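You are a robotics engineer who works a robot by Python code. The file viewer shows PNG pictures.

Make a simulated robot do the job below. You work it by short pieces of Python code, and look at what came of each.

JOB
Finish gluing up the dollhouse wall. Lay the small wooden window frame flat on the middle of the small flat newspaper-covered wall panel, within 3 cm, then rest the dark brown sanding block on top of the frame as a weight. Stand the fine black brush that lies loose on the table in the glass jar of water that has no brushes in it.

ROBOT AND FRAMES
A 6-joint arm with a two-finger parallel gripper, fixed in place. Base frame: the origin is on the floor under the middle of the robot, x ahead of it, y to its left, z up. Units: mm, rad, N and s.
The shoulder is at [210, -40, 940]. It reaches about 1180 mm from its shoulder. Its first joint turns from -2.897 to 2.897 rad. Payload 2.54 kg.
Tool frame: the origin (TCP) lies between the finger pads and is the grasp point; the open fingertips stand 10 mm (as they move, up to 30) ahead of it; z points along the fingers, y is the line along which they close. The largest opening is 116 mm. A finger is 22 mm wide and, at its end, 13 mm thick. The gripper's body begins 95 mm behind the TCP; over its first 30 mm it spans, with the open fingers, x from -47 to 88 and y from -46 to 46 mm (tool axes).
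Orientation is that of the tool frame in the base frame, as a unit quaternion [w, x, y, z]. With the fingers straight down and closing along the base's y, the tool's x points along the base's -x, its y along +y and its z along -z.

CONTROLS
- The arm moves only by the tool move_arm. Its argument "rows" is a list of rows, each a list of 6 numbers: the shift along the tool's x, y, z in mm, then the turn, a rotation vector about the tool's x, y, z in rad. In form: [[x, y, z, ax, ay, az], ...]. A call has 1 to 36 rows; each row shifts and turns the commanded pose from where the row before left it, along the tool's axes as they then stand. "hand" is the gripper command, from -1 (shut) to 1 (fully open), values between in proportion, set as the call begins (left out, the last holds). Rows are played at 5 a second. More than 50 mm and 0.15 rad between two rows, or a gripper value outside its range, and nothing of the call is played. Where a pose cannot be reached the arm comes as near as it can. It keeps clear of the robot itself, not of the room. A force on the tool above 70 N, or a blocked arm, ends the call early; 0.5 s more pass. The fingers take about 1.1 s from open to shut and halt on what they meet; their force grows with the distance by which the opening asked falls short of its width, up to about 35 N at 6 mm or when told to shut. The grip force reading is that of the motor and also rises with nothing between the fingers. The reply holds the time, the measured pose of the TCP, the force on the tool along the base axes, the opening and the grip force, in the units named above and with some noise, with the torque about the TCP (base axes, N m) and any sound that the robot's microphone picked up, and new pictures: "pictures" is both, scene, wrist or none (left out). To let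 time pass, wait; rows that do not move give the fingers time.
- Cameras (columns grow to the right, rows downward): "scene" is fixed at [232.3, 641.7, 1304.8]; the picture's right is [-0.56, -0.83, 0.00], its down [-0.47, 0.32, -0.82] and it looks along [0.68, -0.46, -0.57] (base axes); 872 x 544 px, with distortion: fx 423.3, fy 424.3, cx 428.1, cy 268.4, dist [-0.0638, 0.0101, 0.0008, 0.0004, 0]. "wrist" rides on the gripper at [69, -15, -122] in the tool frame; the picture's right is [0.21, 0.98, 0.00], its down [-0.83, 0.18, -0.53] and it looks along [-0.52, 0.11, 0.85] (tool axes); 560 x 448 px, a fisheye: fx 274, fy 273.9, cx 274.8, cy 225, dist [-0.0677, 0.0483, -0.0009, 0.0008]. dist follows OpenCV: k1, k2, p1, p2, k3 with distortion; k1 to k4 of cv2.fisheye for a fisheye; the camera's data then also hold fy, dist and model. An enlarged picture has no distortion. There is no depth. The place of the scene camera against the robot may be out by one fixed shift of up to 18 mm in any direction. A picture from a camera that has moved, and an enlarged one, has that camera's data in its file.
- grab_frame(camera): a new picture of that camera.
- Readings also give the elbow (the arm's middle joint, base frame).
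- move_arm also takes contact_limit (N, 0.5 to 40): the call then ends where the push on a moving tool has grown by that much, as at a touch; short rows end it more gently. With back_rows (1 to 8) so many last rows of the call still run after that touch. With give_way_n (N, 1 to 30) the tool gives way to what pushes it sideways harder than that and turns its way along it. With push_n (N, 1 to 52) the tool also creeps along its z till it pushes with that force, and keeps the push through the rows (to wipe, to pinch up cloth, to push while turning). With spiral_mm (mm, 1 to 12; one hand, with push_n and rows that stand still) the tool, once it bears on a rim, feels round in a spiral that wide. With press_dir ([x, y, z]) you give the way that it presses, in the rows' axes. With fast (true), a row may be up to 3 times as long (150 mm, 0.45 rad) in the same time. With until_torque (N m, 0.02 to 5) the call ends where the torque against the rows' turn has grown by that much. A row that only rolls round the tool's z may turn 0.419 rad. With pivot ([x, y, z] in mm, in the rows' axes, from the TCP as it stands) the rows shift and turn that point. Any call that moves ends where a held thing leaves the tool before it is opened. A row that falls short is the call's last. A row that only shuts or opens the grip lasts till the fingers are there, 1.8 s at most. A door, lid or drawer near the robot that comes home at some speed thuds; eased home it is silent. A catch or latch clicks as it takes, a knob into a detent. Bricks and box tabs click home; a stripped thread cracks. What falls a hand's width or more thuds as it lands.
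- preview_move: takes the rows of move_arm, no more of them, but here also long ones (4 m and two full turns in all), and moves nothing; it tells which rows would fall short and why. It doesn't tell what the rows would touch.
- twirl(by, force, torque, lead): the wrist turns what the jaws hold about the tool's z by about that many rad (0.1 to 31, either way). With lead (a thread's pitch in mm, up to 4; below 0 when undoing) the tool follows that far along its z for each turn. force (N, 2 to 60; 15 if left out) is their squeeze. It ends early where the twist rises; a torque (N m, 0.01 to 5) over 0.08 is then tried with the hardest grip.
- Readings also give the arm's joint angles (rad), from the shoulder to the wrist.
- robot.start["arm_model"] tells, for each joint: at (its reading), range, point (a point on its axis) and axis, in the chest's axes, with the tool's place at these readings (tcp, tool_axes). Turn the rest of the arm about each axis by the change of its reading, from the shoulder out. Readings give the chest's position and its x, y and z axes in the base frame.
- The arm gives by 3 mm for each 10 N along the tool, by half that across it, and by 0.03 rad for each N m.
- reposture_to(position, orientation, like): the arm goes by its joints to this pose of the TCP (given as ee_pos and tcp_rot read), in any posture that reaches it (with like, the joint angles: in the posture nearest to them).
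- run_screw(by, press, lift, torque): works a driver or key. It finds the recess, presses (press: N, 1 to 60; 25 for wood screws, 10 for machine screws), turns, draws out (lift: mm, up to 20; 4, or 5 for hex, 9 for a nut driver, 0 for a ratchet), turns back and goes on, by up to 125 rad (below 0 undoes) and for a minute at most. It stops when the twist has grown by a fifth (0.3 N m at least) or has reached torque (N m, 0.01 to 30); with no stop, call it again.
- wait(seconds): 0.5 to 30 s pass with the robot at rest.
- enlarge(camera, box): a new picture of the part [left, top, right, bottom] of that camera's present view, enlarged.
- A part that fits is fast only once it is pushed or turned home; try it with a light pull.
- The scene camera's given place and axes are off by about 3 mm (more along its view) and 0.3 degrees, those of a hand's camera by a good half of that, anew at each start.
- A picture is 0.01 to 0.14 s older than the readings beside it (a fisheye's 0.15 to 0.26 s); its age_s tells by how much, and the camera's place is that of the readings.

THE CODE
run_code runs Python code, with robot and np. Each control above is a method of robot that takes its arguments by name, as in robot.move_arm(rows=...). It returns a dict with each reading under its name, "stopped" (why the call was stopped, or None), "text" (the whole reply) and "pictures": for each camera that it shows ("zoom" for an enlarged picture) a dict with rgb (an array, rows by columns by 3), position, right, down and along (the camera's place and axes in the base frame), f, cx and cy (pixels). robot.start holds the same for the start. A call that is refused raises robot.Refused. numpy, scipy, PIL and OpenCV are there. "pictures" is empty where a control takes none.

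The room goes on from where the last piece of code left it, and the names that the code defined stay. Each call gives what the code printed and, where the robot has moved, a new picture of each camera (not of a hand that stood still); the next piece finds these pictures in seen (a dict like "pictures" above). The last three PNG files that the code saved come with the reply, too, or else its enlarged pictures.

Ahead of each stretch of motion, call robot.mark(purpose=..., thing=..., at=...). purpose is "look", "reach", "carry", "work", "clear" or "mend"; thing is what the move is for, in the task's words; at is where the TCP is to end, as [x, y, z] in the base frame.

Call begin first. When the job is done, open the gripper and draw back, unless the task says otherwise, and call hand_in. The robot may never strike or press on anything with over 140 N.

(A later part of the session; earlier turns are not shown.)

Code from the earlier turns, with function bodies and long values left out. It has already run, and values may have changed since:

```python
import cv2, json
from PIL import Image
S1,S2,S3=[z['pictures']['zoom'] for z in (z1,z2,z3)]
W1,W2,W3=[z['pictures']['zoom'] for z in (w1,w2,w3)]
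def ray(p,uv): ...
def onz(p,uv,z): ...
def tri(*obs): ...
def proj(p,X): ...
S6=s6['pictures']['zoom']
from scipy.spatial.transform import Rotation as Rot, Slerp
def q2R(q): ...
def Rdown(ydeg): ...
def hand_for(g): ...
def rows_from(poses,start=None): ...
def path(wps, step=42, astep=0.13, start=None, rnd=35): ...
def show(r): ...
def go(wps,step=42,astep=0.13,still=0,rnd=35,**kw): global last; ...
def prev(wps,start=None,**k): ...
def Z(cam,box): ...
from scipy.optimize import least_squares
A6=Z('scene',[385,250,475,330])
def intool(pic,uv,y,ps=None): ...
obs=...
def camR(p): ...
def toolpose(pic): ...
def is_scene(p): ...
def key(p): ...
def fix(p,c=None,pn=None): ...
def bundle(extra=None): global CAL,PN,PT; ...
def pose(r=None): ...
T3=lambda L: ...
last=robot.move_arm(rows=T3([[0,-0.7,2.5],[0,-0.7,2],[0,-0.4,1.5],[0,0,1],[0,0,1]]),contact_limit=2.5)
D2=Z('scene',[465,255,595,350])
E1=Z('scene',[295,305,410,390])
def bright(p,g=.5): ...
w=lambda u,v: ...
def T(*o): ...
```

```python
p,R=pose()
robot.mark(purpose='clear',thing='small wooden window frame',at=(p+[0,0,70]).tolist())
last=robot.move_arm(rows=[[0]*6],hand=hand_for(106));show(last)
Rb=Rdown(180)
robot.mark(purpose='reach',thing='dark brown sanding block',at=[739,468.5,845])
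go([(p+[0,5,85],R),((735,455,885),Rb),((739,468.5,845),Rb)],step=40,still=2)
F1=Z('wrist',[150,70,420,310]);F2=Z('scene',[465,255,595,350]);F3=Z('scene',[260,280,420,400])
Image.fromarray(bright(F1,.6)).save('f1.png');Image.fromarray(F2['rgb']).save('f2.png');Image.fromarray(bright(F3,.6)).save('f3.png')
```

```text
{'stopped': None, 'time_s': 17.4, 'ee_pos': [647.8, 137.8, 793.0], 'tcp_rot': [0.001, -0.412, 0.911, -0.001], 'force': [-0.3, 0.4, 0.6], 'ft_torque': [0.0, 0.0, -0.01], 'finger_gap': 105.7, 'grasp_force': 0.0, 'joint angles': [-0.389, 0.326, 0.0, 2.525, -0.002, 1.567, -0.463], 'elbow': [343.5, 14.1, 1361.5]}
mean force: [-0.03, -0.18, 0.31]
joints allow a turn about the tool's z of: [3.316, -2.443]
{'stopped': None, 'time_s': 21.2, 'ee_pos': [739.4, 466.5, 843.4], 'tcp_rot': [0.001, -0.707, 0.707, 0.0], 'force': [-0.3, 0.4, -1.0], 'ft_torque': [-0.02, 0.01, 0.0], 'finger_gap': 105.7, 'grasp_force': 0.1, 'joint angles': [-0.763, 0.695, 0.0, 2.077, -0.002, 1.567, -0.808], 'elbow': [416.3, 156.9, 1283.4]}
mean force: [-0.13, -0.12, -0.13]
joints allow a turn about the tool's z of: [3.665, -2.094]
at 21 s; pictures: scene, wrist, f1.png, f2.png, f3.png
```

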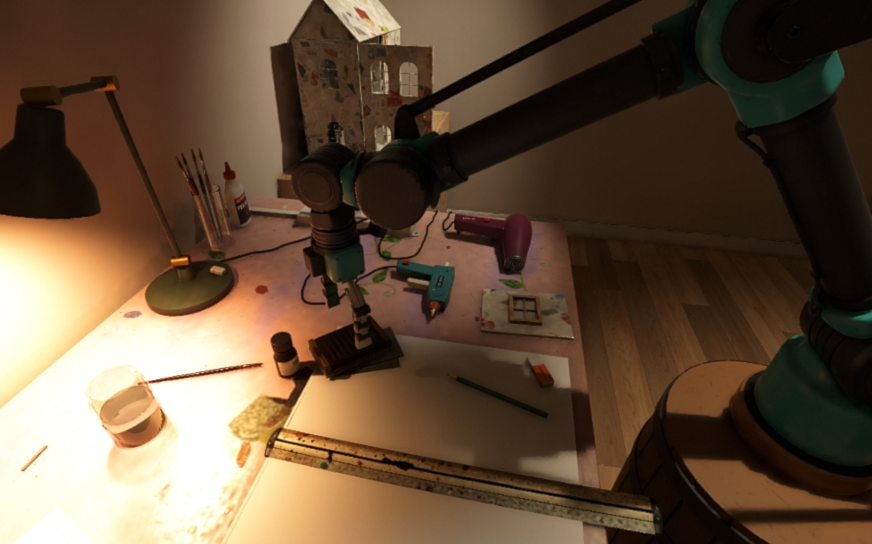

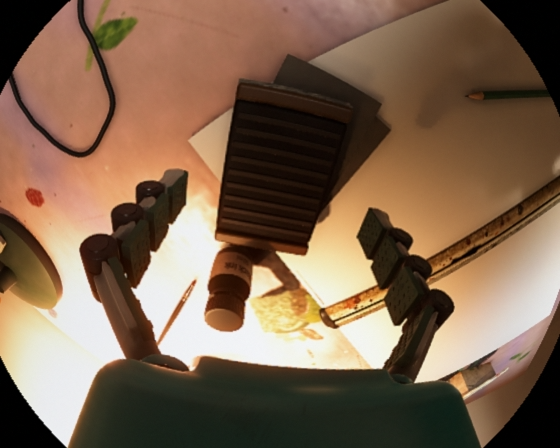

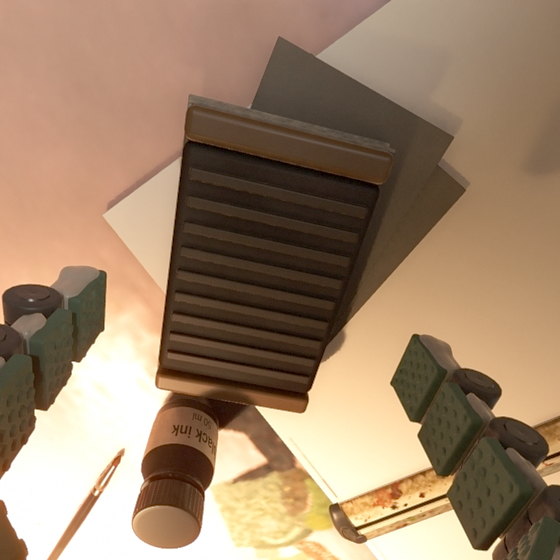

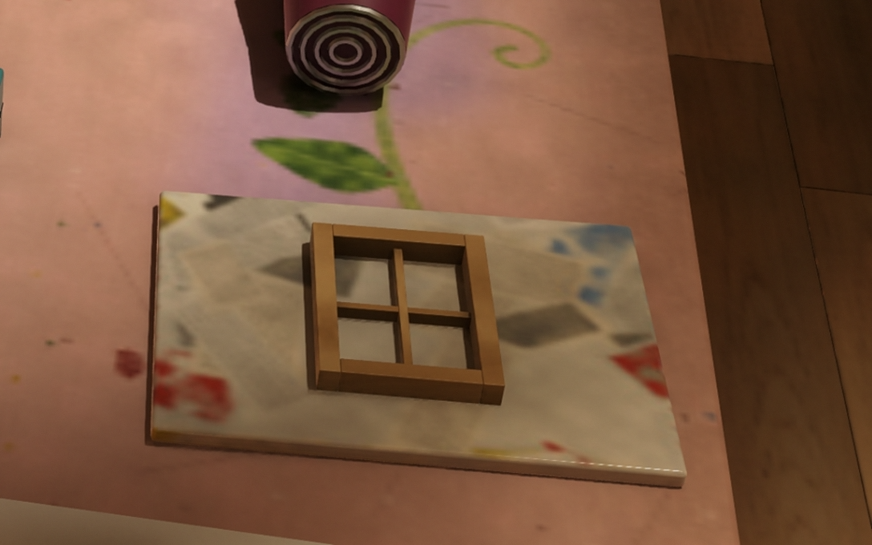

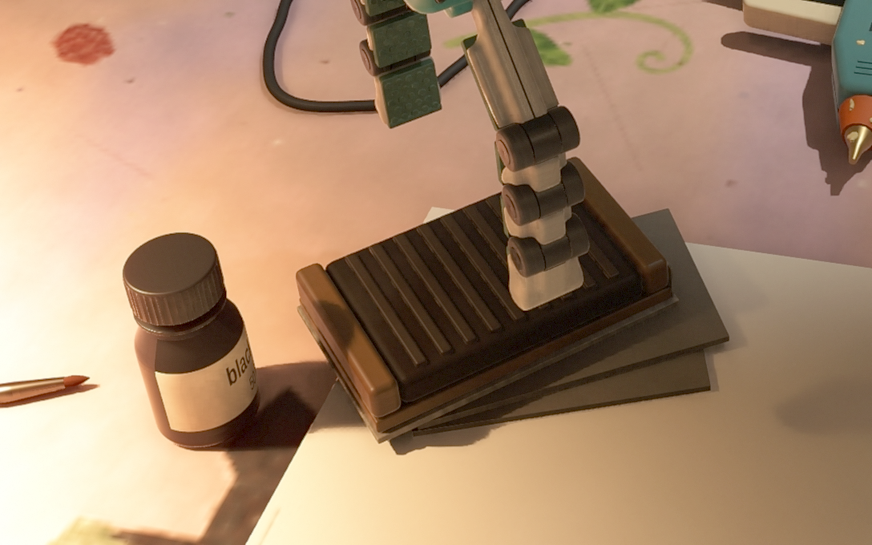

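```python
WF=seen['wrist']
obs['sh1'].append((F1,(454,136)));obs['sh2'].append((F1,(279,37)));obs['sh3'].append((F1,(465,190)));obs['cap'].append((F1,(167,526)))
obs['pap2']=[(S2,(432,177)),(F1,(103,215)),(W2,w(296,476))]
obs['btip']=[(S3,(789,124)),(F3,(90,378)),(F1,(124,448))]
obs['bl0']=[(E1,(696,264)),(W2,w(218,192)),(F1,(395,148))]
bundle()
c=[(186,108),(391,156),(307,411),(155,386)]
P=np.array([onz(fix(F1),u,792) for u in c]);print(P,P.mean(0),np.linalg.norm(P-np.roll(P,1,0),axis=1))
print(T((E1,(332,355)),(F1,(309,379))),T((E1,(604,231)),(F1,(364,213))))
P2=np.array([onz(fix(F2),u,774.3) for u in [(312,223),(484,236),(504,386),(318,372)]]);print(P2,P2.mean(0))
P3=np.array([onz(fix(F2),u,766) for u in [(160,191),(631,226),(686,475),(152,430)]]);print(P3.mean(0))
print(toolpose(F1)[0],pose()[0])
```

```text
rms 0.5522098994260208 cal [-5.8  9.6 -3.3 -1.6  1.1 -0.8  2.  -2.2  0.9 -0.1 -2.8 -1.4] [1.6 2.  1.8 2.3 2.  2.2 0.4 0.5 1.  1.8 2.2 1.8] tips [ 9.7 24.2 10.9]
{(np.int64(270), np.int64(253), np.int64(1289)): array([-0.1, -0.2, -0.1, -0.2,  0.4, -0.8]), (np.int64(623), np.int64(51), np.int64(1013)): array([-0.1,  0.1, -0.3, -0.3,  0.3,  1.6]), (np.int64(753), np.int64(399), np.int64(966)): array([ 0.2,  0.1,  0.6,  0.6, -0.3, -0.4])}
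pNR [541.3 118.5 765.7] [1.  1.2 1.5]
pNL [651.8 245.2 765.5] [0.8 0.7 1.4]
pFL [749.2 160.5 765.6] [1.  0.9 1.5]
pFR [638.7  33.3 765.7] [0.8 0.9 1.5]
screw [756.6 257.6 792. ] [0.9 0.8 1.4]
blob [775.6 267.2 791.6] [0.9 0.8 1.5]
noz [726.6 305.2 775.6] [1.  0.8 1.6]
spot [538.5 163.  760. ] [0.7 0.7 1.4]
dry [762.7  57.5 781.8] [1.2 0.9 1.8]
paper [514.8 164.5 764.5] [1.  1.1 1.9]
pencil [602.2 361.4 767.5] [1.3 1.  2.2]
bend [866.2 796.8 762.8] [3.  1.9 3. ]
sh1 [674.7 397.5 768.9] [0.8 0.8 1.6]
sh2 [750.4 381.  769.1] [0.9 0.8 1.8]
sh3 [659.5 415.2 765.7] [0.8 0.8 1.6]
cap [758.3 573.2 835.5] [1.  1.1 1.6]
f0 [740.7 -20.6 768.2] [1.1 1.  1.7]
f1 [695.2 -59.4 768.4] [1.  1.1 1.8]
f2 [644.    1.4 768.2] [0.8 0.9 1.7]
f3 [689.4  40.2 768.2] [0.8 0.8 1.7]
pap2 [811.6 459.9 764.1] [1.1 0.9 1.9]
btip [797.6 605.7 761.3] [2.4 1.2 2.6]
bl0 [698.  406.  775.2] [0.8 0.8 1.6]
[[777.4 408.8 792. ]
 [703.3 407.9 792. ]
 [700.6 526.9 792. ]
 [776.6 528.1 792. ]] [739.5 467.9 792. ] [119.3  74.1 119.   76.1]
(array([705.4, 507.3, 793.2]), [0.2, 0.2]) (array([706.3, 428.8, 793.2]), [0.1, 0.1])
[[696.2 135.7 774.3]
 [656.8  90.3 774.3]
 [597.2 143.3 774.3]
 [636.1 189.  774.3]] [646.6 139.6 774.3]
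[645.  139.6 766. ]
[738.4 467.8 844.3] [738.4 467.5 843.2]
at 21 s; pictures: none, as the robot has not moved
```

```python
FP=P2.mean(0)
Rb=Rdown(180.8)
robot.mark(purpose='reach',thing='dark brown sanding block',at=[739.3,467.8,799])
go([((739.3,467.8,799),Rb)],step=20,still=1)
G1=Z('wrist',[150,70,420,310]);G3=Z('scene',[260,280,420,400])
Image.fromarray(bright(G1,.6)).save('f1.png');Image.fromarray(bright(G3,.6)).save('f3.png')
```

```text
{'stopped': None, 'time_s': 22.4, 'ee_pos': [740.4, 467.4, 800.9], 'tcp_rot': [0.004, 0.71, -0.704, 0.002], 'force': [0.7, -0.4, 0.4], 'ft_torque': [-0.03, -0.02, 0.0], 'finger_gap': 105.7, 'grasp_force': 0.0, 'joint angles': [-0.764, 0.752, 0.0, 2.154, -0.003, 1.576, -0.815], 'elbow': [428.4, 171.3, 1264.0]}
joints allow a turn about the tool's z of: [3.84, -2.094]
at 22 s; pictures: scene, wrist, f1.png, f3.png
```

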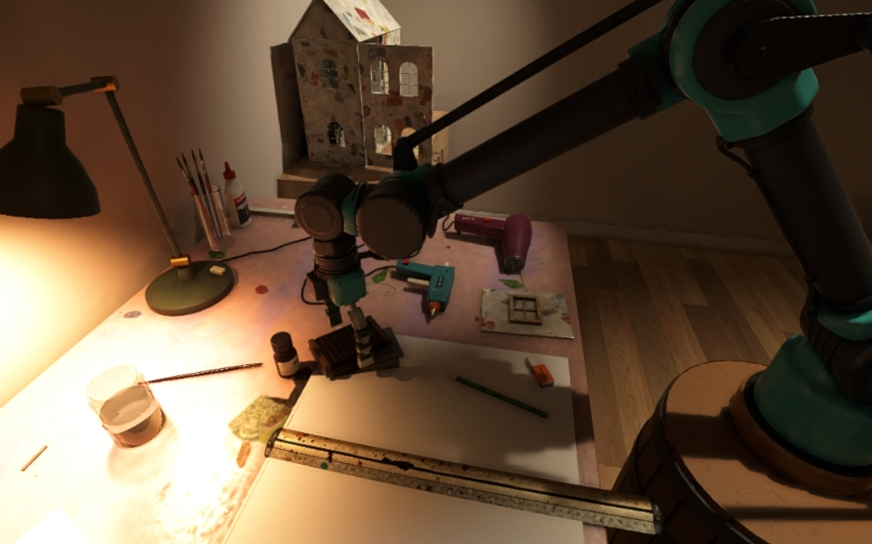

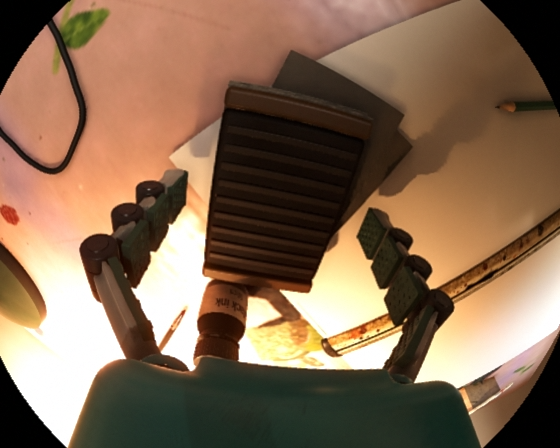

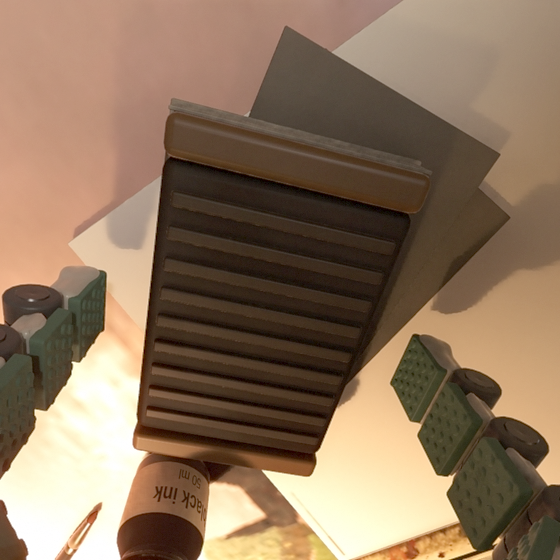

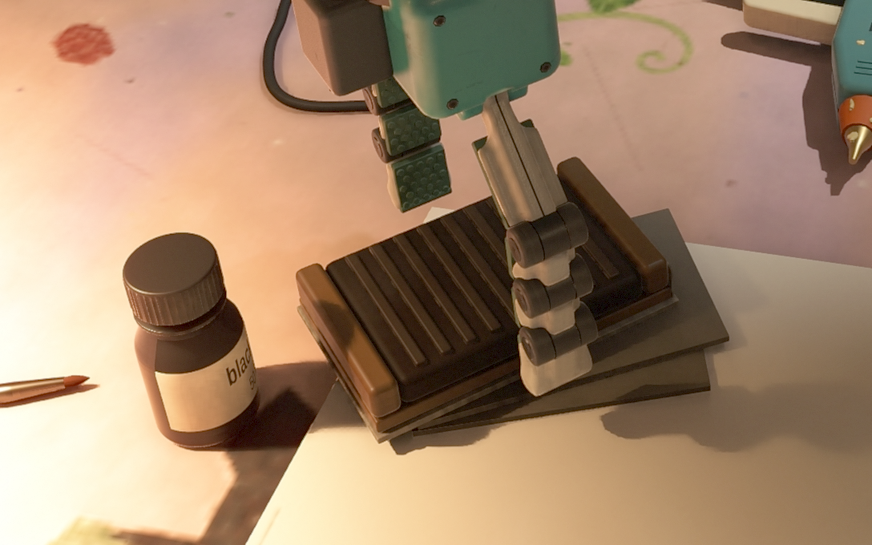

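```python
last=robot.move_arm(rows=[[0]*6]*2,hand=hand_for(66));show(last)
G1=Z('wrist',[150,70,420,310]);G3=Z('scene',[260,280,420,400])
Image.fromarray(bright(G1,.6)).save('f1.png');Image.fromarray(bright(G3,.6)).save('f3.png')
```

```text
{'stopped': None, 'time_s': 23.8, 'ee_pos': [740.7, 467.7, 801.0], 'tcp_rot': [0.002, 0.713, -0.701, 0.002], 'force': [-0.4, -0.3, -0.5], 'ft_torque': [-0.05, 0.02, -0.02], 'finger_gap': 75.9, 'grasp_force': 33.5, 'joint angles': [-0.764, 0.75, 0.0, 2.154, -0.003, 1.574, -0.822], 'elbow': [429.0, 168.0, 1265.6]}
mean force: [-0.05, -0.32, 0.0]
joints allow a turn about the tool's z of: [3.84, -2.094]
at 24 s; pictures: scene, wrist, f1.png, f3.png
```

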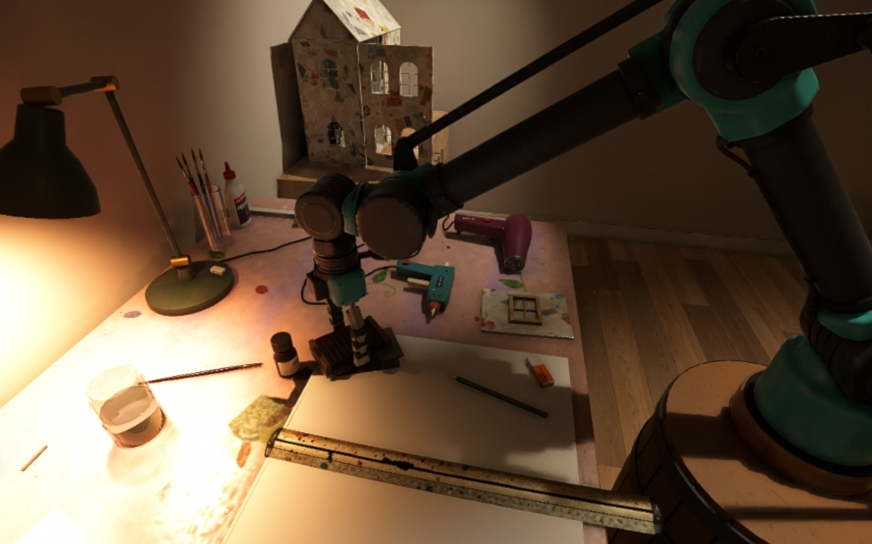

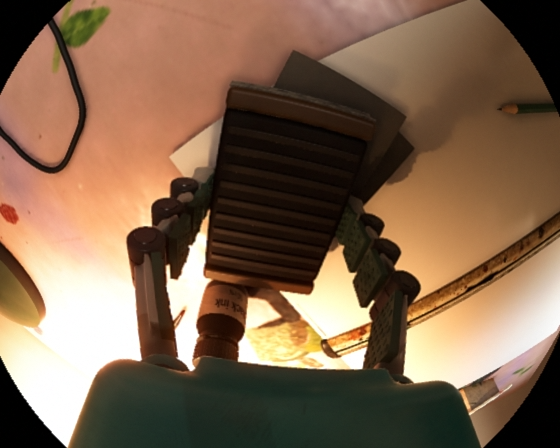

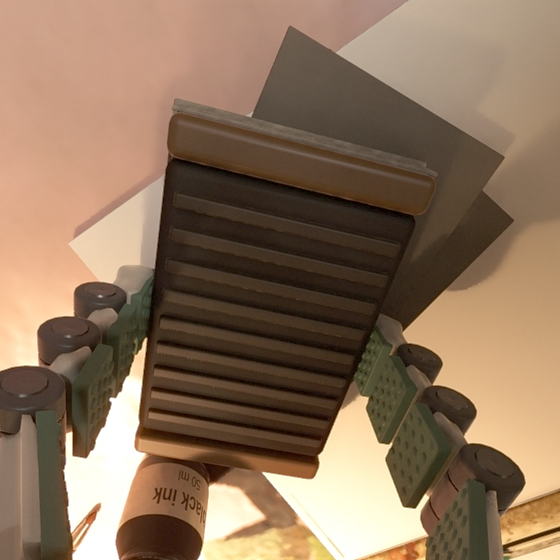

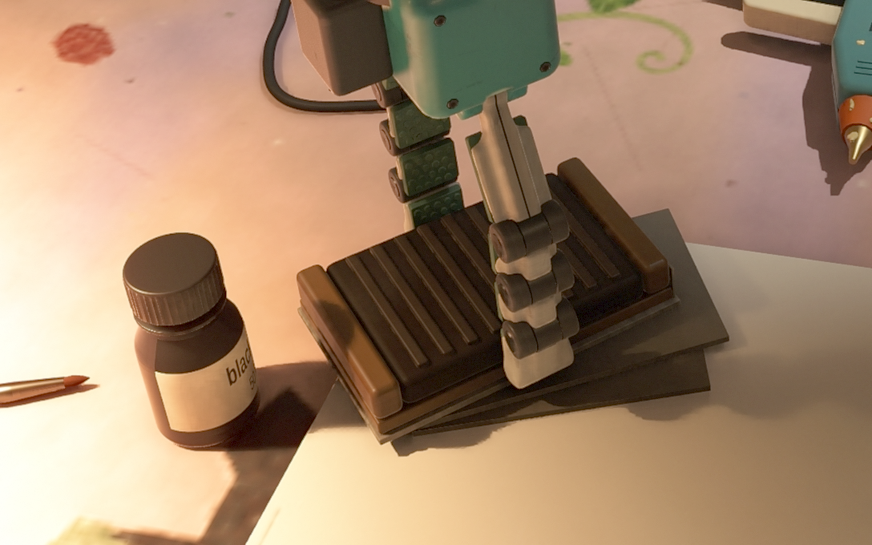

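```python
p,R=pose();Rp=Rdown(139)
robot.mark(purpose='carry',thing='dark brown sanding block',at=[646.4,139.6,805])
go([(p+[0,-3,70],R),((646.4,139.6,868),Rp),((646.4,139.6,815),Rp)],step=38,still=2)
H1=Z('wrist',[110,60,460,340]);H2=Z('scene',[465,255,595,350])
Image.fromarray(bright(H1,.6)).save('f1.png');Image.fromarray(bright(H2,.6)).save('f3.png')
```

```text
{'stopped': None, 'time_s': 28.2, 'ee_pos': [645.5, 137.7, 813.8], 'tcp_rot': [0.0, -0.415, 0.91, 0.0], 'force': [0.0, 0.5, -1.4], 'ft_torque': [-0.03, 0.02, -0.02], 'finger_gap': 75.9, 'grasp_force': 33.2, 'joint angles': [-0.387, 0.279, 0.0, 2.464, 0.0, 1.571, -0.469], 'elbow': [324.5, 6.6, 1368.4]}
mean force: [-0.35, -0.02, -1.13]
joints allow a turn about the tool's z of: [3.316, -2.443]
at 28 s; pictures: scene, wrist, f1.png, f3.png
```

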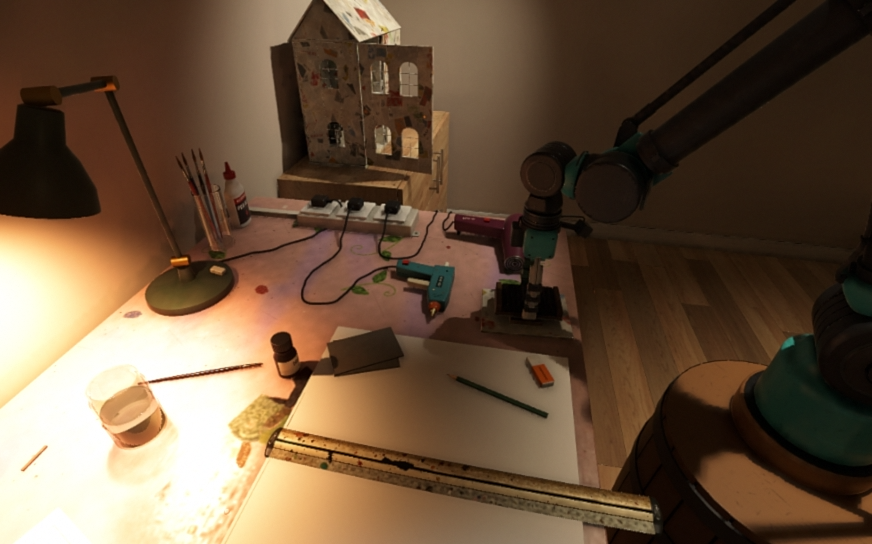

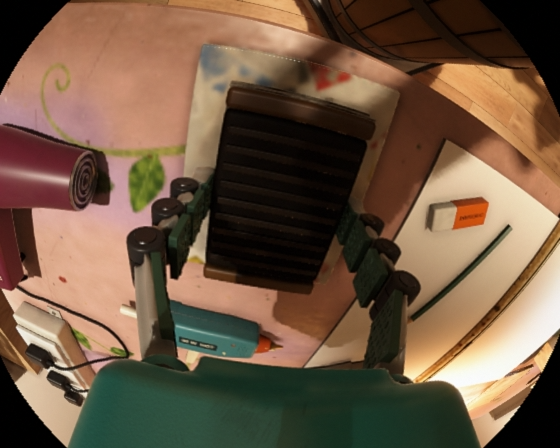

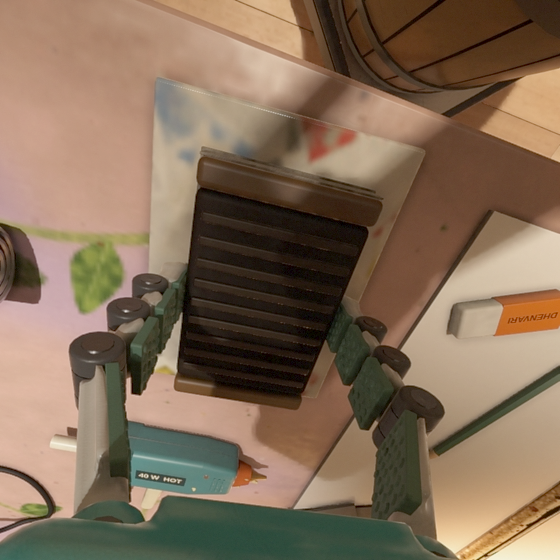

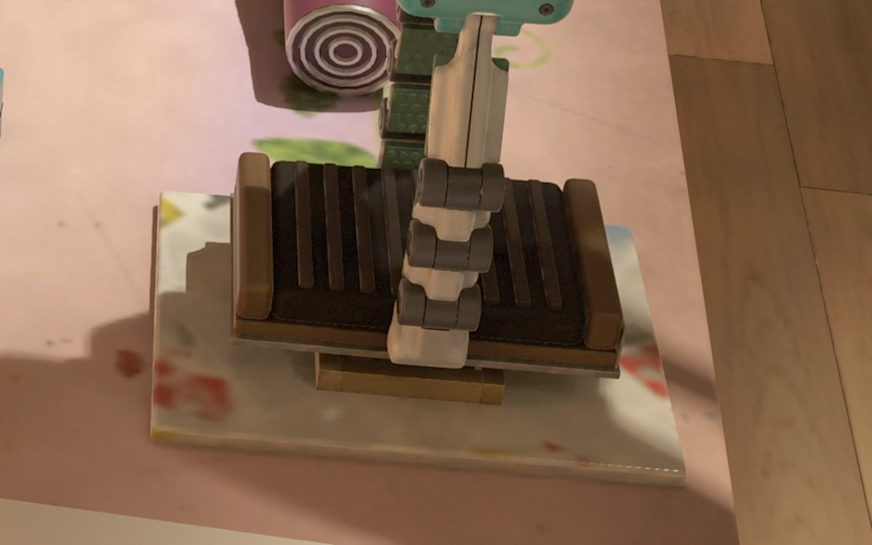

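```python
p,R=pose()
m=(onz(fix(H2),(231,343),783)+onz(fix(H2),(620,377),783))/2
print(R.inv().apply(m-FP),R.inv().apply(p-FP))
dx=-R.inv().apply(m-FP)[0];dx=float(np.clip(dx,-4,4))
last=robot.move_arm(rows=T3([[dx*.6,0,2.5],[dx*.4,0,2.5],[0,0,2],[0,0,1.5],[0,0,1],[0,0,1],[0,0,1],[0,0,1],[0,0,1]]),contact_limit=3.5);show(last)
H2=Z('scene',[465,255,595,350]);Image.fromarray(bright(H2,.6)).save('f3.png')
```

```text
[ 2.6 40.1 -8.7] [  2.    1.  -39.3]
{'stopped': "stopped in row 6: the force on the tool changed by as much as was asked; the commanded pose now lies on the row's line, as far along as the tool got", 'time_s': 29.9, 'ee_pos': [649.0, 138.8, 806.4], 'tcp_rot': [0.0, -0.415, 0.91, 0.0], 'force': [-0.5, 0.1, -0.6], 'ft_torque': [0.01, -0.02, -0.02], 'finger_gap': 75.9, 'grasp_force': 32.9, 'joint angles': [-0.389, 0.3, 0.0, 2.484, 0.002, 1.571, -0.468], 'elbow': [332.0, 11.6, 1365.1]}
joints allow a turn about the tool's z of: [3.316, -2.443]
stopped in row 6: the force on the tool changed by as much as was asked; the commanded pose now lies on the row's line, as far along as the tool got
at 30 s; pictures: scene, wrist, f3.png
```

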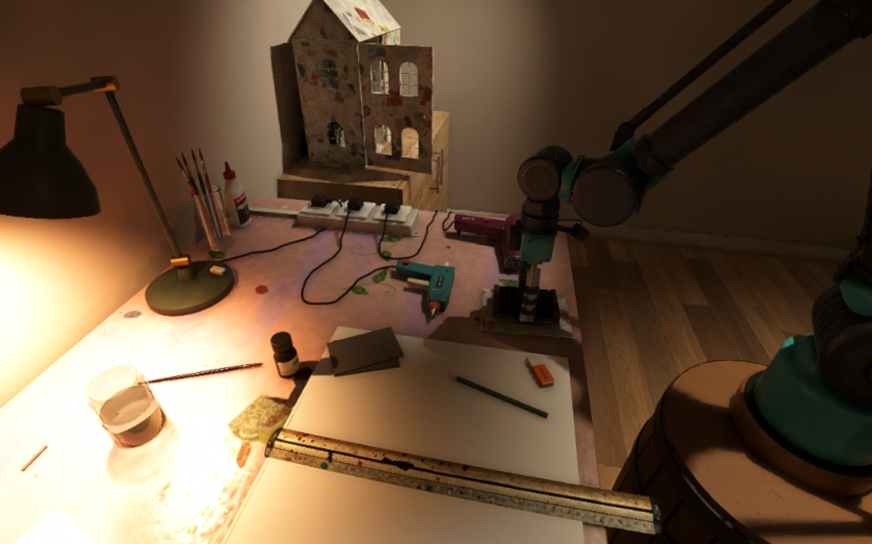

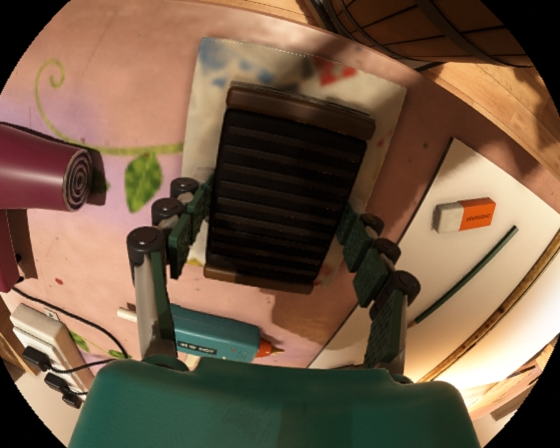

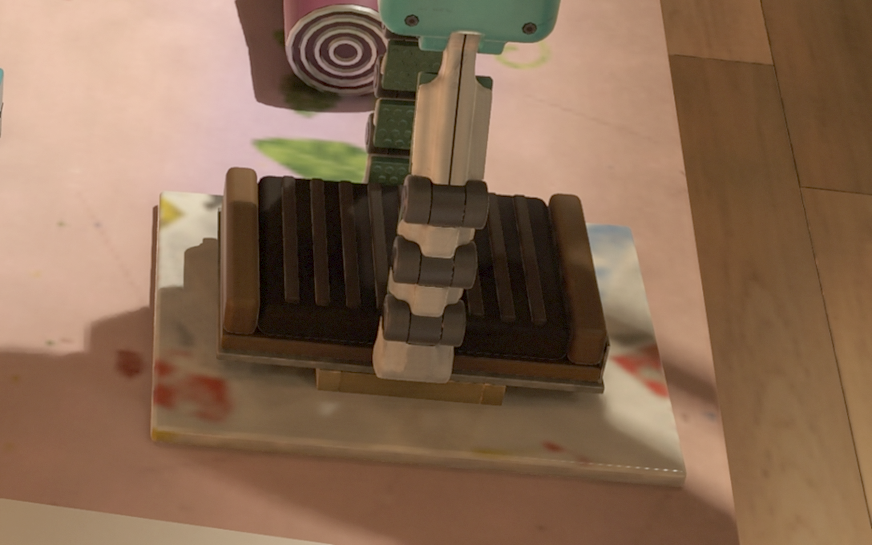

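```python
J1=Z('scene',[70,350,185,460]);J2=Z('scene',[135,335,300,405]);J3=Z('scene',[0,60,140,235])
for p in (J1,J2,J3): print(p['f'],p['cx'],p['cy'])
Image.fromarray(bright(J1,1.8)).save('j1.png');Image.fromarray(J2['rgb']).save('j2.png');Image.fromarray(bright(J3,.6)).save('j3.png')
```

```text
1942.8 1877.1 -381.9
2107.3 1514.3 -245.4
1211.2 1393.8 643.8
at 30 s; pictures: j1.png, j2.png, j3.png
```

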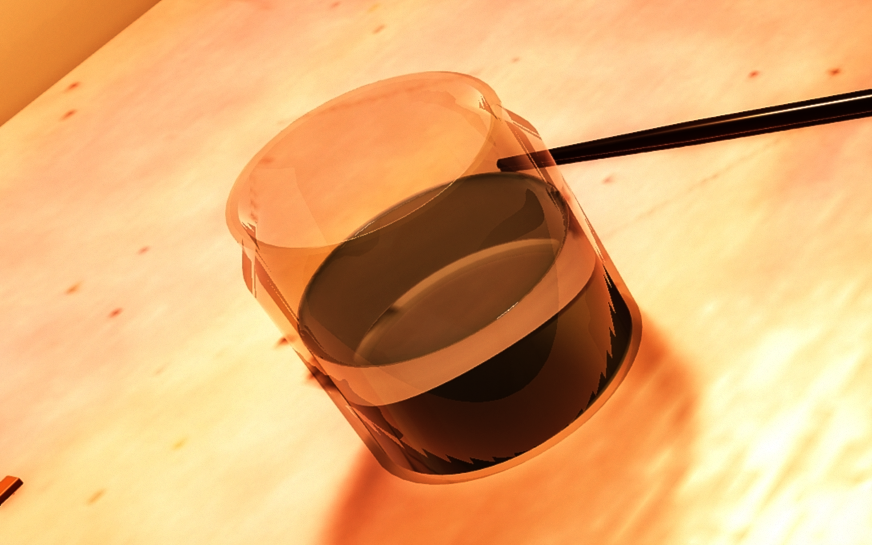

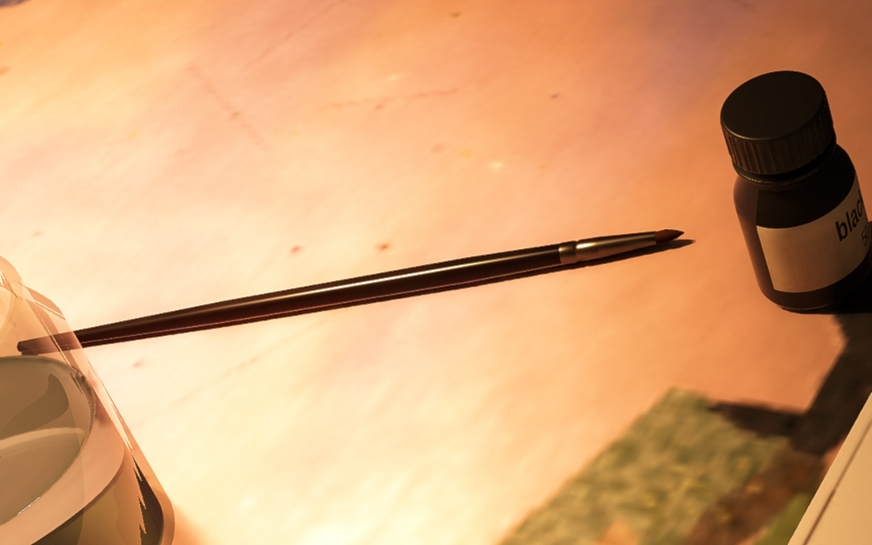

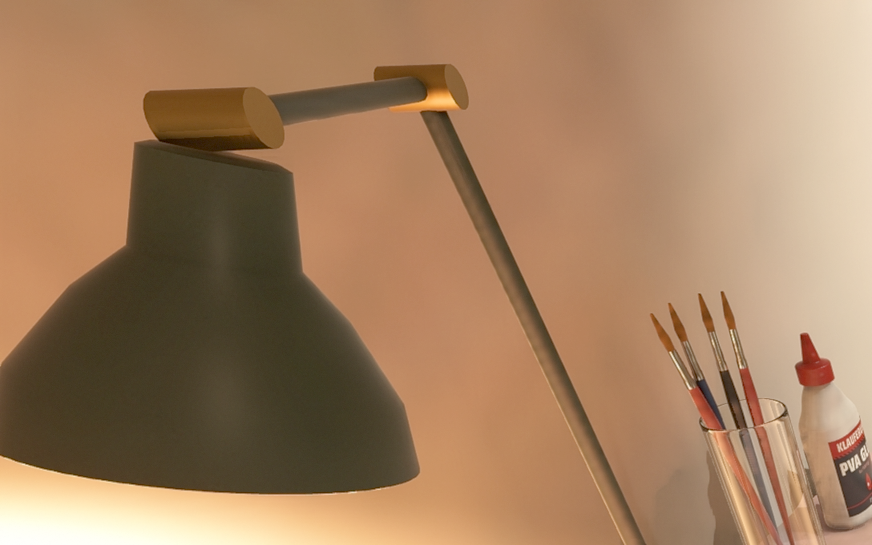

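```python
ZT=760
def circ(P):
    A=np.c_[2*P[:,:2],np.ones(len(P))];s=np.linalg.lstsq(A,(P[:,:2]**2).sum(1),rcond=None)[0]
    r=np.sqrt(s[2]+s[0]**2+s[1]**2);return s[:2],round(r,1),np.round(np.linalg.norm(P[:,:2]-s[:2],axis=1)-r,1)
base=[(388,472),(430,484),(480,477),(530,459),(580,427),(615,391),(638,350),(642,320)]
print('base',circ(np.array([onz(fix(J1),u,ZT+1) for u in base])))
rim=[(226,215),(240,172),(285,128),(350,92),(430,71),(475,77),(499,100),(236,240)]
for z in (840,850,855,860,870): print(z,circ(np.array([onz(fix(J1),u,z) for u in rim])))
wat=[(299,320),(315,272),(370,220),(440,184),(500,172),(550,184),(569,220),(550,268),(480,328),(400,362),(350,366),(312,350)]
for z in (800,810,820): print('w',z,circ(np.array([onz(fix(J1),u,z) for u in wat]))[:2])
print('brush',[onz(fix(J2),u,ZT+z) for u,z in [((17,347),3),((300,299),4),((560,254),4),((684,232),4)]])
# light from shadows
L=[]
def addl(X,S): L.append((np.array(S),(X-S)/np.linalg.norm(X-S)))
addl(PT['noz'],onz(fix(A6),(419,501),ZT))
t,R=toolpose(G1)
addl(t+R.apply([0,45,20]),onz(fix(G3),(625,380),765)) if 0 else None
t,R=toolpose(F1)
addl(t+R.apply([0,60,14]),onz(fix(F3),(782,410),764))
for o,d in L: print(o,np.round(d,3).tolist())
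o,d=ray(fix(J3),(205,420))
for s in (500,550,600,650,700,750,800): print(s,o+d*s)
for oo,dd in L:
    A=np.stack([dd,-d],1);s=np.linalg.lstsq(A,o-oo,rcond=None)[0];print(oo+dd*s[0],o+d*s[1])
print('lamp hinge',T((S6,(423,414)),(W2,(227,533))))
```

```text
base (array([771.3, 800.4]), np.float64(37.2), array([ 0.1,  0. , -0.4,  0.1,  0.2, -0. , -0.1, -0. ]))
840 (array([798.2, 807.9]), np.float64(34.7), array([-0.2,  0.3,  0. , -0.4,  0.2,  0.1, -0.1,  0. ]))
850 (array([785.8, 804.5]), np.float64(33.9), array([-0.1,  0.3,  0. , -0.4,  0.2,  0.1, -0.1,  0. ]))
855 (array([779.6, 802.8]), np.float64(33.5), array([-0.1,  0.3,  0. , -0.4,  0.2,  0.1, -0.1,  0. ]))
860 (array([773.4, 801.1]), np.float64(33.2), array([-0.1,  0.3,  0. , -0.4,  0.2,  0.1, -0.1,  0. ]))
870 (array([761.1, 797.7]), np.float64(32.4), array([-0.1,  0.3,  0. , -0.4,  0.2,  0.1, -0.1,  0. ]))
w 800 (array([787.9, 804.9]), np.float64(35.3))
w 810 (array([776.7, 801.9]), np.float64(34.6))
w 820 (array([765.5, 798.8]), np.float64(33.9))
brush [array([866.1, 796.9, 763. ]), array([836.1, 718.5, 764. ]), array([808.9, 643.1, 764. ]), array([795.6, 605.8, 764. ])]
[728.2 313.4 760. ] [-0.086, -0.462, 0.883]
[636.8 397.9 764. ] [0.398, 0.667, 0.63]
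500 [ 693.   755.4 1154.7]
550 [ 739.7  765.8 1140.1]
600 [ 786.4  776.2 1125.4]
650 [ 833.   786.6 1110.7]
700 [ 879.7  797.  1096. ]
750 [ 926.3  807.4 1081.4]
800 [ 973.   817.8 1066.7]
[715.1 243.4 893.8] [ 684.3  753.4 1157.5]
[ 860.5  773.1 1118.3] [ 852.2  790.9 1104.7]
lamp hinge (array([1096.9,  676. ,  832.1]), [0.6, 0.6])
at 30 s; pictures: none, as the robot has not moved
```

```python
K1=Z('scene',[15,70,125,115]);K2=Z('scene',[135,235,245,325]);K3=Z('scene',[490,115,680,275])
Image.fromarray(bright(K1,.6)).save('j1.png');Image.fromarray(bright(K2,.6)).save('j2.png');Image.fromarray(bright(K3,.5)).save('j3.png')
PK=pose();JK=last['joint angles']
```

```text
at 30 s; pictures: j1.png, j2.png, j3.png
```

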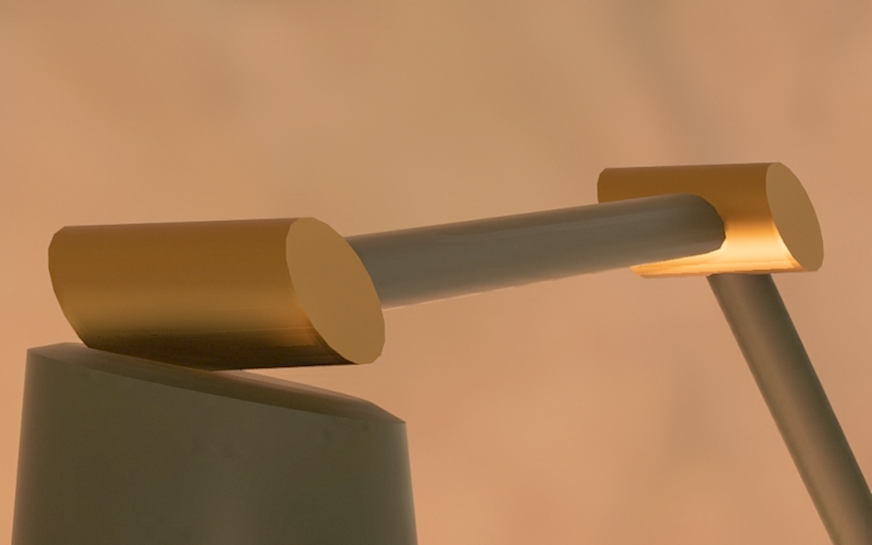

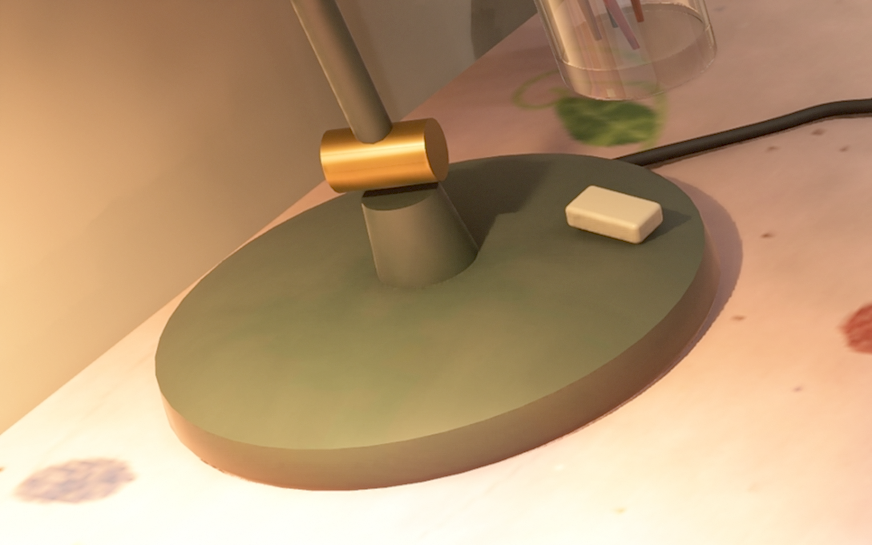

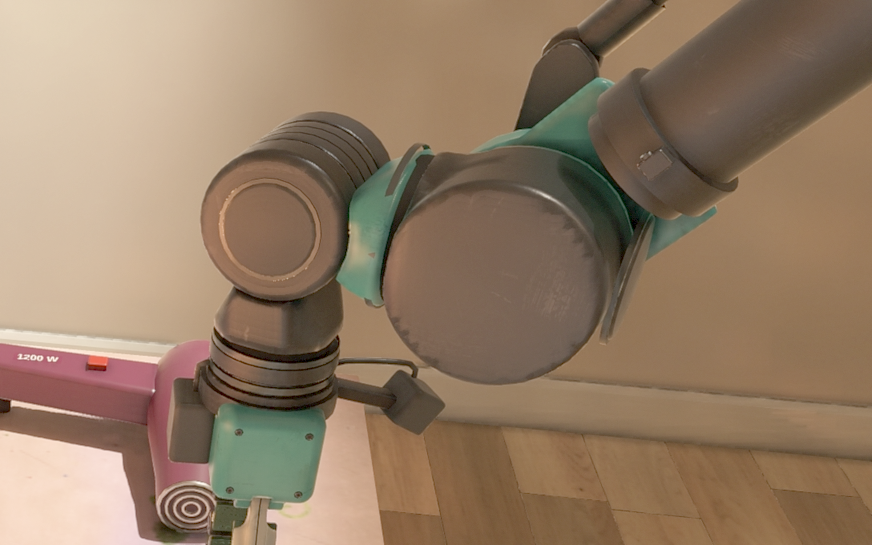

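```python
H0,_=T((K2,(385,155)),(W2,(227,533)));print('base hinge',H0)
k1=fix(K1);k2=fix(K2);j3=fix(J3)
# hinge end-face centres and face outlines
faces=[(k2,(436,150),(333,161),[(432,118),(440,181),(424,143),(448,157)]),
       (k1,(795,217),(624,222),[(778,162),(766,190),(812,271),(823,245),(805,190),(785,246)]),
       (k1,(335,291),(93,293),[(303,218),(286,255),(366,364),(385,330),(350,245),(318,335)])]
def hres(x):
    az,l,r=x[:3];a=np.array([np.cos(az),np.sin(az),0]);n=np.array([-a[1],a[0],0])
    C=[H0,H0+a*x[3]+[0,0,x[4]],H0+a*x[5]+[0,0,x[6]]];R=[]
    for c,(p,u1,u2,ol) in zip(C,faces):
        R+=list((proj(p,c+n*l)[0]-u1)/2)+list((proj(p,c-n*l)[0]-u2)/4)
        for uv in ol:
            o,d=ray(p,uv);X=o+d*((c+n*l-o)@n)/(d@n);R.append((np.linalg.norm(X-c-n*l)-r)*2)
    return R
s=least_squares(hres,[2.7,20,12,0,380,260,390]);x=s.x;print(np.degrees(x[0]),x[1:],np.round(s.fun,1))
a=np.array([np.cos(x[0]),np.sin(x[0]),0]);LH1=H0+a*x[3]+[0,0,x[4]];LH2=H0+a*x[5]+[0,0,x[6]];print(LH1,LH2)
rimpts=[(0,456),(60,472),(150,487),(250,493),(340,492),(400,484),(419,471)]
def sres(y):
    ax=a*np.sin(y[0])+np.array([0,0,-1])*np.cos(y[0]);c=LH2+ax*y[1];R=[]
    for uv in rimpts:
        o,d=ray(j3,uv);X=o+d*((c-o)@ax)/(d@ax);R.append(np.linalg.norm(X-c)-y[2])
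    return R
def circle(c,ax,r,n=72):
    u=np.cross(ax,[0.1,0.2,1]);u/=np.linalg.norm(u);v=np.cross(ax,u);t=np.linspace(0,2*np.pi,n)
    return c+r*(np.outer(np.cos(t),u)+np.outer(np.sin(t),v))
def sres(y):
    ax=a*np.sin(y[0])+np.array([0,0,-1])*np.cos(y[0]);U=proj(j3,circle(LH2+ax*y[1],ax,y[2],3000))
    R=[np.linalg.norm(U-uv,axis=1).min() for uv in rimpts]
    U=proj(j3,LH2+np.outer(np.linspace(0,150,600),ax));R.append(np.linalg.norm(U-(214,258),axis=1).min());return R
s=least_squares(sres,[.5,130,65]);y=s.x;print(np.degrees(y[0]),y[1:],s.fun)
LAX=a*np.sin(y[0])+np.array([0,0,-1])*np.cos(y[0]);C=circle(LH2+LAX*y[1],LAX,y[2]);print('rim c',LH2+LAX*y[1],'lowest',C[C[:,2].argmin()],C[::6])
LY=y
# own wrist
p,R=PK;rad=(p-[211.5,-39.5,0])*[1,1,0];rad/=np.linalg.norm(rad);tan=np.array([-rad[1],rad[0],0]);Wc=p+[0,0,245]
k3=fix(K3)
for nm,c,uv,edge in (('j6',Wc,(272,229),[(201,222),(280,299)]),('j4',Wc-rad*100,(487,287),[(383,283),(500,384)])):
    o,d=ray(k3,uv);sol=np.linalg.lstsq(np.stack([tan,-d],1),o-c,rcond=None)[0];print(nm,'half len',sol[0],np.linalg.norm(c+tan*sol[0]-o-d*sol[1]))
    for e in edge:
        o,d=ray(k3,e);f=c+tan*(sol[0]-6);X=o+d*((f-o)@tan)/(d@tan);print(' r',np.linalg.norm(X-f))
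for uv in [(170,455),(175,380),(445,405),(420,434),(400,370),(195,385),(570,30),(212,495),(312,503)]:
    o,d=ray(k3,uv);o=R.inv().apply(o-p);d=R.inv().apply(d);print(uv,o+d*(0-o[1])/d[1])
```

```text
base hinge [1094.   674.3  834.6]
161.492540445005 [ 15.7  11.1  43.1 351.3 228.1 371.2] [ 0.5  1.1  0.7  1.2  1.4 -2.   1.3 -0.8 -0.1 -0.   0.7  0.5 -1.   0.1
 -0.9  0.4  0.5  0.7  0.  -0.4  2.   2.  -1.4 -0.5 -0.4  0.9  0.7  1. ]
[1053.2  688.  1185.9] [ 877.7  746.7 1205.8]
30.384019034897346 [130.4  76.1] [11.1 17.2  7.1  0.8  4.8  2.2  8.7 29.2]
rim c [ 815.2  767.6 1093.3] lowest [ 877.1  745.9 1054.9] [[ 863.2  824.4 1077.2]
 [ 880.1  791.6 1061.7]
 [ 879.   752.3 1055. ]
 [ 860.4  717.2 1058.8]
 [ 829.4  696.  1072.1]
 [ 794.4  694.5 1091.3]
 [ 765.1  713.1 1111. ]
 [ 749.6  746.8 1125.9]
 [ 752.2  786.2 1131.8]
 [ 772.1  820.5 1127.1]
 [ 803.9  840.2 1113.1]
 [ 838.7  840.  1093.7]]
j6 half len 36.92112087303135 1.0572659655318735
 r 36.61952690993985
 r 36.93271988845042
j4 half len 47.53677091634496 0.4963775358956089
 r 45.68244297004425
 r 46.44434841358043
(170, 455) [ -45.2   -0.  -100.5]
(175, 380) [ -47.6    0.  -146. ]
(445, 405) [  89.2    0.  -140.9]
(420, 434) [  80.5    0.  -123. ]
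(400, 370) [  63.3    0.  -159.3]
(195, 385) [ -37.1    0.  -143.7]
(570, 30) [ 101.8    0.  -328.4]
(212, 495) [-20.1  -0.  -76.9]
(312, 503) [ 33.3   0.  -76.1]
at 30 s; pictures: none, as the robot has not moved
```

```python
def axf(y): return np.array([np.sin(y[0])*np.cos(y[3]),np.sin(y[0])*np.sin(y[3]),-np.cos(y[0])])
def sres(y):
    ax=axf(y);U=proj(j3,circle(LH2+ax*y[1],ax,y[2],3000))
    R=[np.linalg.norm(U-uv,axis=1).min() for uv in rimpts]
    U=proj(j3,LH2+np.outer(np.linspace(0,150,1600),ax));R.append(np.linalg.norm(U-(214,258),axis=1).min()/2)
    U=proj(k1,circle(LH2+ax*y[4],ax,y[5],3000))
    R+=[np.linalg.norm(U-uv,axis=1).min()/2 for uv in [(27,350),(406,423),(70,342),(365,401),(200,393),(300,412),(300,383)]]
    return R
s=least_squares(sres,[.45,130,65,2.2,10,25],diff_step=1e-3);y=s.x;print(np.degrees(y[[0,3]]),y,s.fun)
LAX=axf(y);LY=y;C=circle(LH2+LAX*y[1],LAX,y[2]);print('rim c',LH2+LAX*y[1],'lowest',C[C[:,2].argmin()],C[::6])
prof=[(y[4],y[5]),(48,y[5]+2),(66,44),(y[1]-25,y[2]-4),(y[1],y[2])]
hs=np.linspace(y[4],y[1],14)
LAMP=np.vstack([circle(LH2+LAX*h,LAX,np.interp(h,*zip(*prof)),48) for h in hs]+[np.linspace(LH1,LH2,30),np.linspace(H0,LH1,40)])
im=bright(J3,.6).copy()
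for u in proj(j3,LAMP): cv2.circle(im,tuple(np.round(u).astype(int).tolist()),1,(0,255,0),-1)
Image.fromarray(im).save('j3.png')
# light source from several shadows
L=[]
t,R=toolpose(F1);addl(t+R.apply([0,60,14]),onz(fix(F3),(782,410),764))
addl(np.array([762.7,57.5,802]),onz(fix(S1),(310,170),760))
for oo,dd in L:
    A=np.stack([dd,-LAX],1);s=np.linalg.lstsq(A,LH2-oo,rcond=None)[0];print(oo+dd*s[0],LH2+LAX*s[1],s[1])
```

```text
[ 23.4 106.5] [  0.4 126.4  64.6   1.9  13.   23.5] [0.8 0.2 0.3 1.1 0.6 1.3 0.4 0.5 0.1 0.5 0.4 0.  0.2 0.4 0.7]
rim c [ 863.4  794.9 1089.9] lowest [ 878.5  737.6 1064.2] [[ 927.6  797.3 1083. ]
 [ 918.5  766.8 1071.4]
 [ 894.3  744.  1064.9]
 [ 861.6  735.2 1065.3]
 [ 829.4  742.9 1072.4]
 [ 806.5  764.9 1084.4]
 [ 799.4  795.2 1097.9]
 [ 809.9  825.4 1109.1]
 [ 835.1  847.2 1115.1]
 [ 868.1  854.6 1114.1]
 [ 899.9  845.6 1106.5]
 [ 921.6  822.6 1094.2]]
[ 865.2  781.1 1125.9] [ 867.8  780.2 1125.2] 87.85642968391335
[ 1083.9 -1531.5  6127.6] [ 1487.2 -1317.   6167.3] -5407.9950859120845
at 30 s; pictures: j3.png
```

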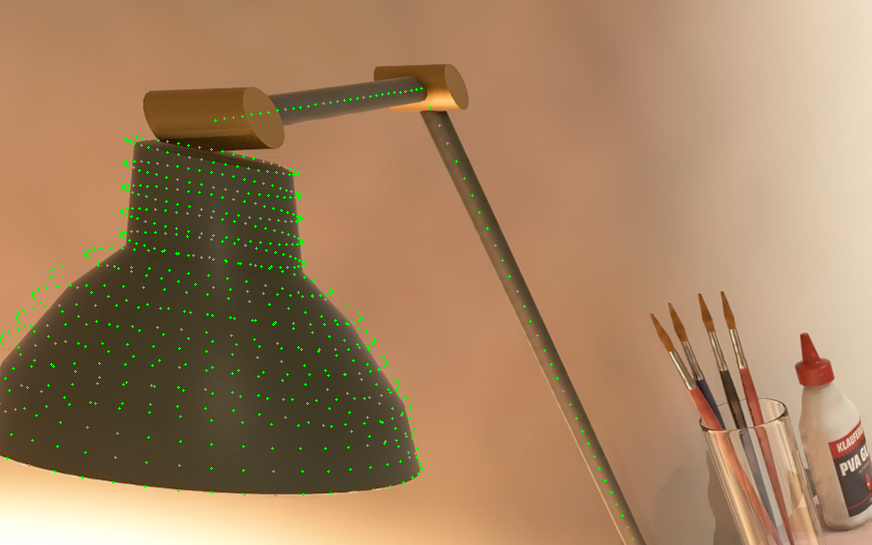

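```python
JC=np.array([771.3,800.4,0]);up=np.array([0,0,1.])
def cylpts(c,prof): return np.vstack([circle(np.array([c[0],c[1],z]),up,np.interp(z,*zip(*prof)),40) for z in np.linspace(prof[0][0],prof[-1][0],18)])
JAR=cylpts(JC,[(760,37.5),(845,37.5),(852,33),(862,33)]);BOT=cylpts(PT['cap'],[(760,22),(808,22),(816,17),(836,17)])
def dbox(Q,lo,hi): return np.linalg.norm(np.maximum(np.maximum(np.array(lo)-Q,Q-np.array(hi)),0),axis=1).min()
def dcyl(P,c,ax,r,h):
    d=P-c;l=d@ax;q=np.linalg.norm(d-np.outer(l,ax),axis=1);return np.hypot(np.maximum(q-r,0),np.maximum(abs(l)-h,0)).min()
def clear(p,R,P,gap=30,brush=None):
    Q=R.inv().apply(P-p);z=R.apply([0,0,1]);W=p-245*z
    rad=(W-[211.5,-39.5,0])*[1,1,0];rad/=np.linalg.norm(rad);tan=np.cross(up,rad);a6=np.cross(rad,z);a6/=np.linalg.norm(a6)
    D={'tip':dbox(Q,[-11,-gap/2-13,5],[11,gap/2+13,30]),'fing':dbox(Q,[-13,-gap/2-21,-80],[13,gap/2+21,7]),'body':dbox(Q,[-48,-46,-165],[40,46,-75]),'cam':dbox(Q,[40,-38,-162],[92,8,-115]),
       'neck':dcyl(P,p-195*z,z,38,45),'j6':dcyl(P,W,a6,38,42),'j5':dcyl(P,W-50*rad,rad,42,25),'j4':dcyl(P,W-100*rad,tan,48,50),'rod':dcyl(P,W-115*rad+[0,0,70],tan,35,30)}
    if brush is not None: D['brush']=np.linalg.norm(Q[:,None]-brush[None],axis=2).min()-3
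    k=min(D,key=D.get);return '%s %.0f'%(k,D[k])
BT=np.array([795.6,605.8,763.5]);BE=np.array([866.1,796.9,763.5]);bu=(BE-BT)/np.linalg.norm(BE-BT);baz=np.degrees(np.arctan2(bu[1],bu[0]));print(baz)
def Rlean(az,al): return Rdown(az+90)*Rot.from_rotvec([0,-np.radians(al),0])
print(Rlean(baz,10).as_matrix().round(2).tolist())
for s_ in (112,118,125):
  for al in (0,4,6,8,10):
    R=Rlean(baz,al);g=BT+bu*s_;print(s_,al,clear(g-R.apply([0,0,28]),R,LAMP))
p,R=pose()
Rg=Rlean(baz,7);g=BT+bu*116;Pg=g-Rg.apply([0,0,28])
Rpre=Rlean(baz,11);Ppre=g-bu*6+[0,0,30]-Rpre.apply([0,0,28])
wps=[(p+[3,8,90],R),((822,540,890),Rlean(baz,11)),(Ppre,Rpre)]
for q,S in path(wps,step=40): print(q,clear(q,S,LAMP),'|',clear(q,S,BOT),'|',clear(q,S,JAR))
prev(wps+[(Pg,Rg)])
```

```text
69.75013513856918
[[-0.34, -0.94, 0.06], [-0.92, 0.35, 0.16], [-0.17, 0.0, -0.98]]
112 0 j6 3
112 4 j6 15
112 6 j6 22
112 8 j6 30
112 10 j6 37
118 0 j6 0
118 4 j6 11
118 6 j6 18
118 8 j6 25
118 10 j6 33
125 0 j6 0
125 4 j6 7
125 6 j6 13
125 8 j6 20
125 10 j6 27
[648.7 141.6 825.9] j6 566 | body 371 | body 571
[650.  145.1 865.2] body 561 | body 376 | body 573
[656.2 159.8 891. ] body 543 | body 370 | body 563
[670.2 191.9 895.5] body 512 | body 342 | body 532
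[686.  228.2 894.9] body 477 | body 308 | body 497
[701.9 264.4 894.4] body 441 | body 275 | body 462
[717.7 300.7 893.8] body 406 | tip 237 | body 427
[733.5 337.  893.2] body 371 | tip 199 | body 392
[749.3 373.2 892.6] body 336 | tip 161 | body 358
[765.1 409.5 892.1] body 301 | tip 124 | body 324
[780.9 445.8 891.5] body 266 | tip 89 | body 292
[796.7 482.1 890.9] body 231 | tip 58 | tip 256
[812.2 518.3 890. ] body 196 | tip 38 | tip 221
[822.  554.7 882.9] body 163 | tip 26 | tip 186
[825.1 591.1 868.5] body 131 | tip 28 | fing 149
[827.2 627.5 853.2] j6 99 | fing 48 | fing 112
[829.4 663.9 837.8] j6 67 | body 78 | fing 77
[831.1 691.2 826.4] j6 44 | body 86 | fing 52
[831.8 704.  821. ] j6 34 | cam 83 | fing 40
would fall short: row 4 (row 4: joint 2 at its end (1 is at the shoulder); short by 22.0 mm and 0.052 rad; no clear posture reaches the last pose from here; it does with the tool turned by [0.489, -0.175, 0.0] rad about the base axes)
at 30 s; pictures: scene, wrist
```

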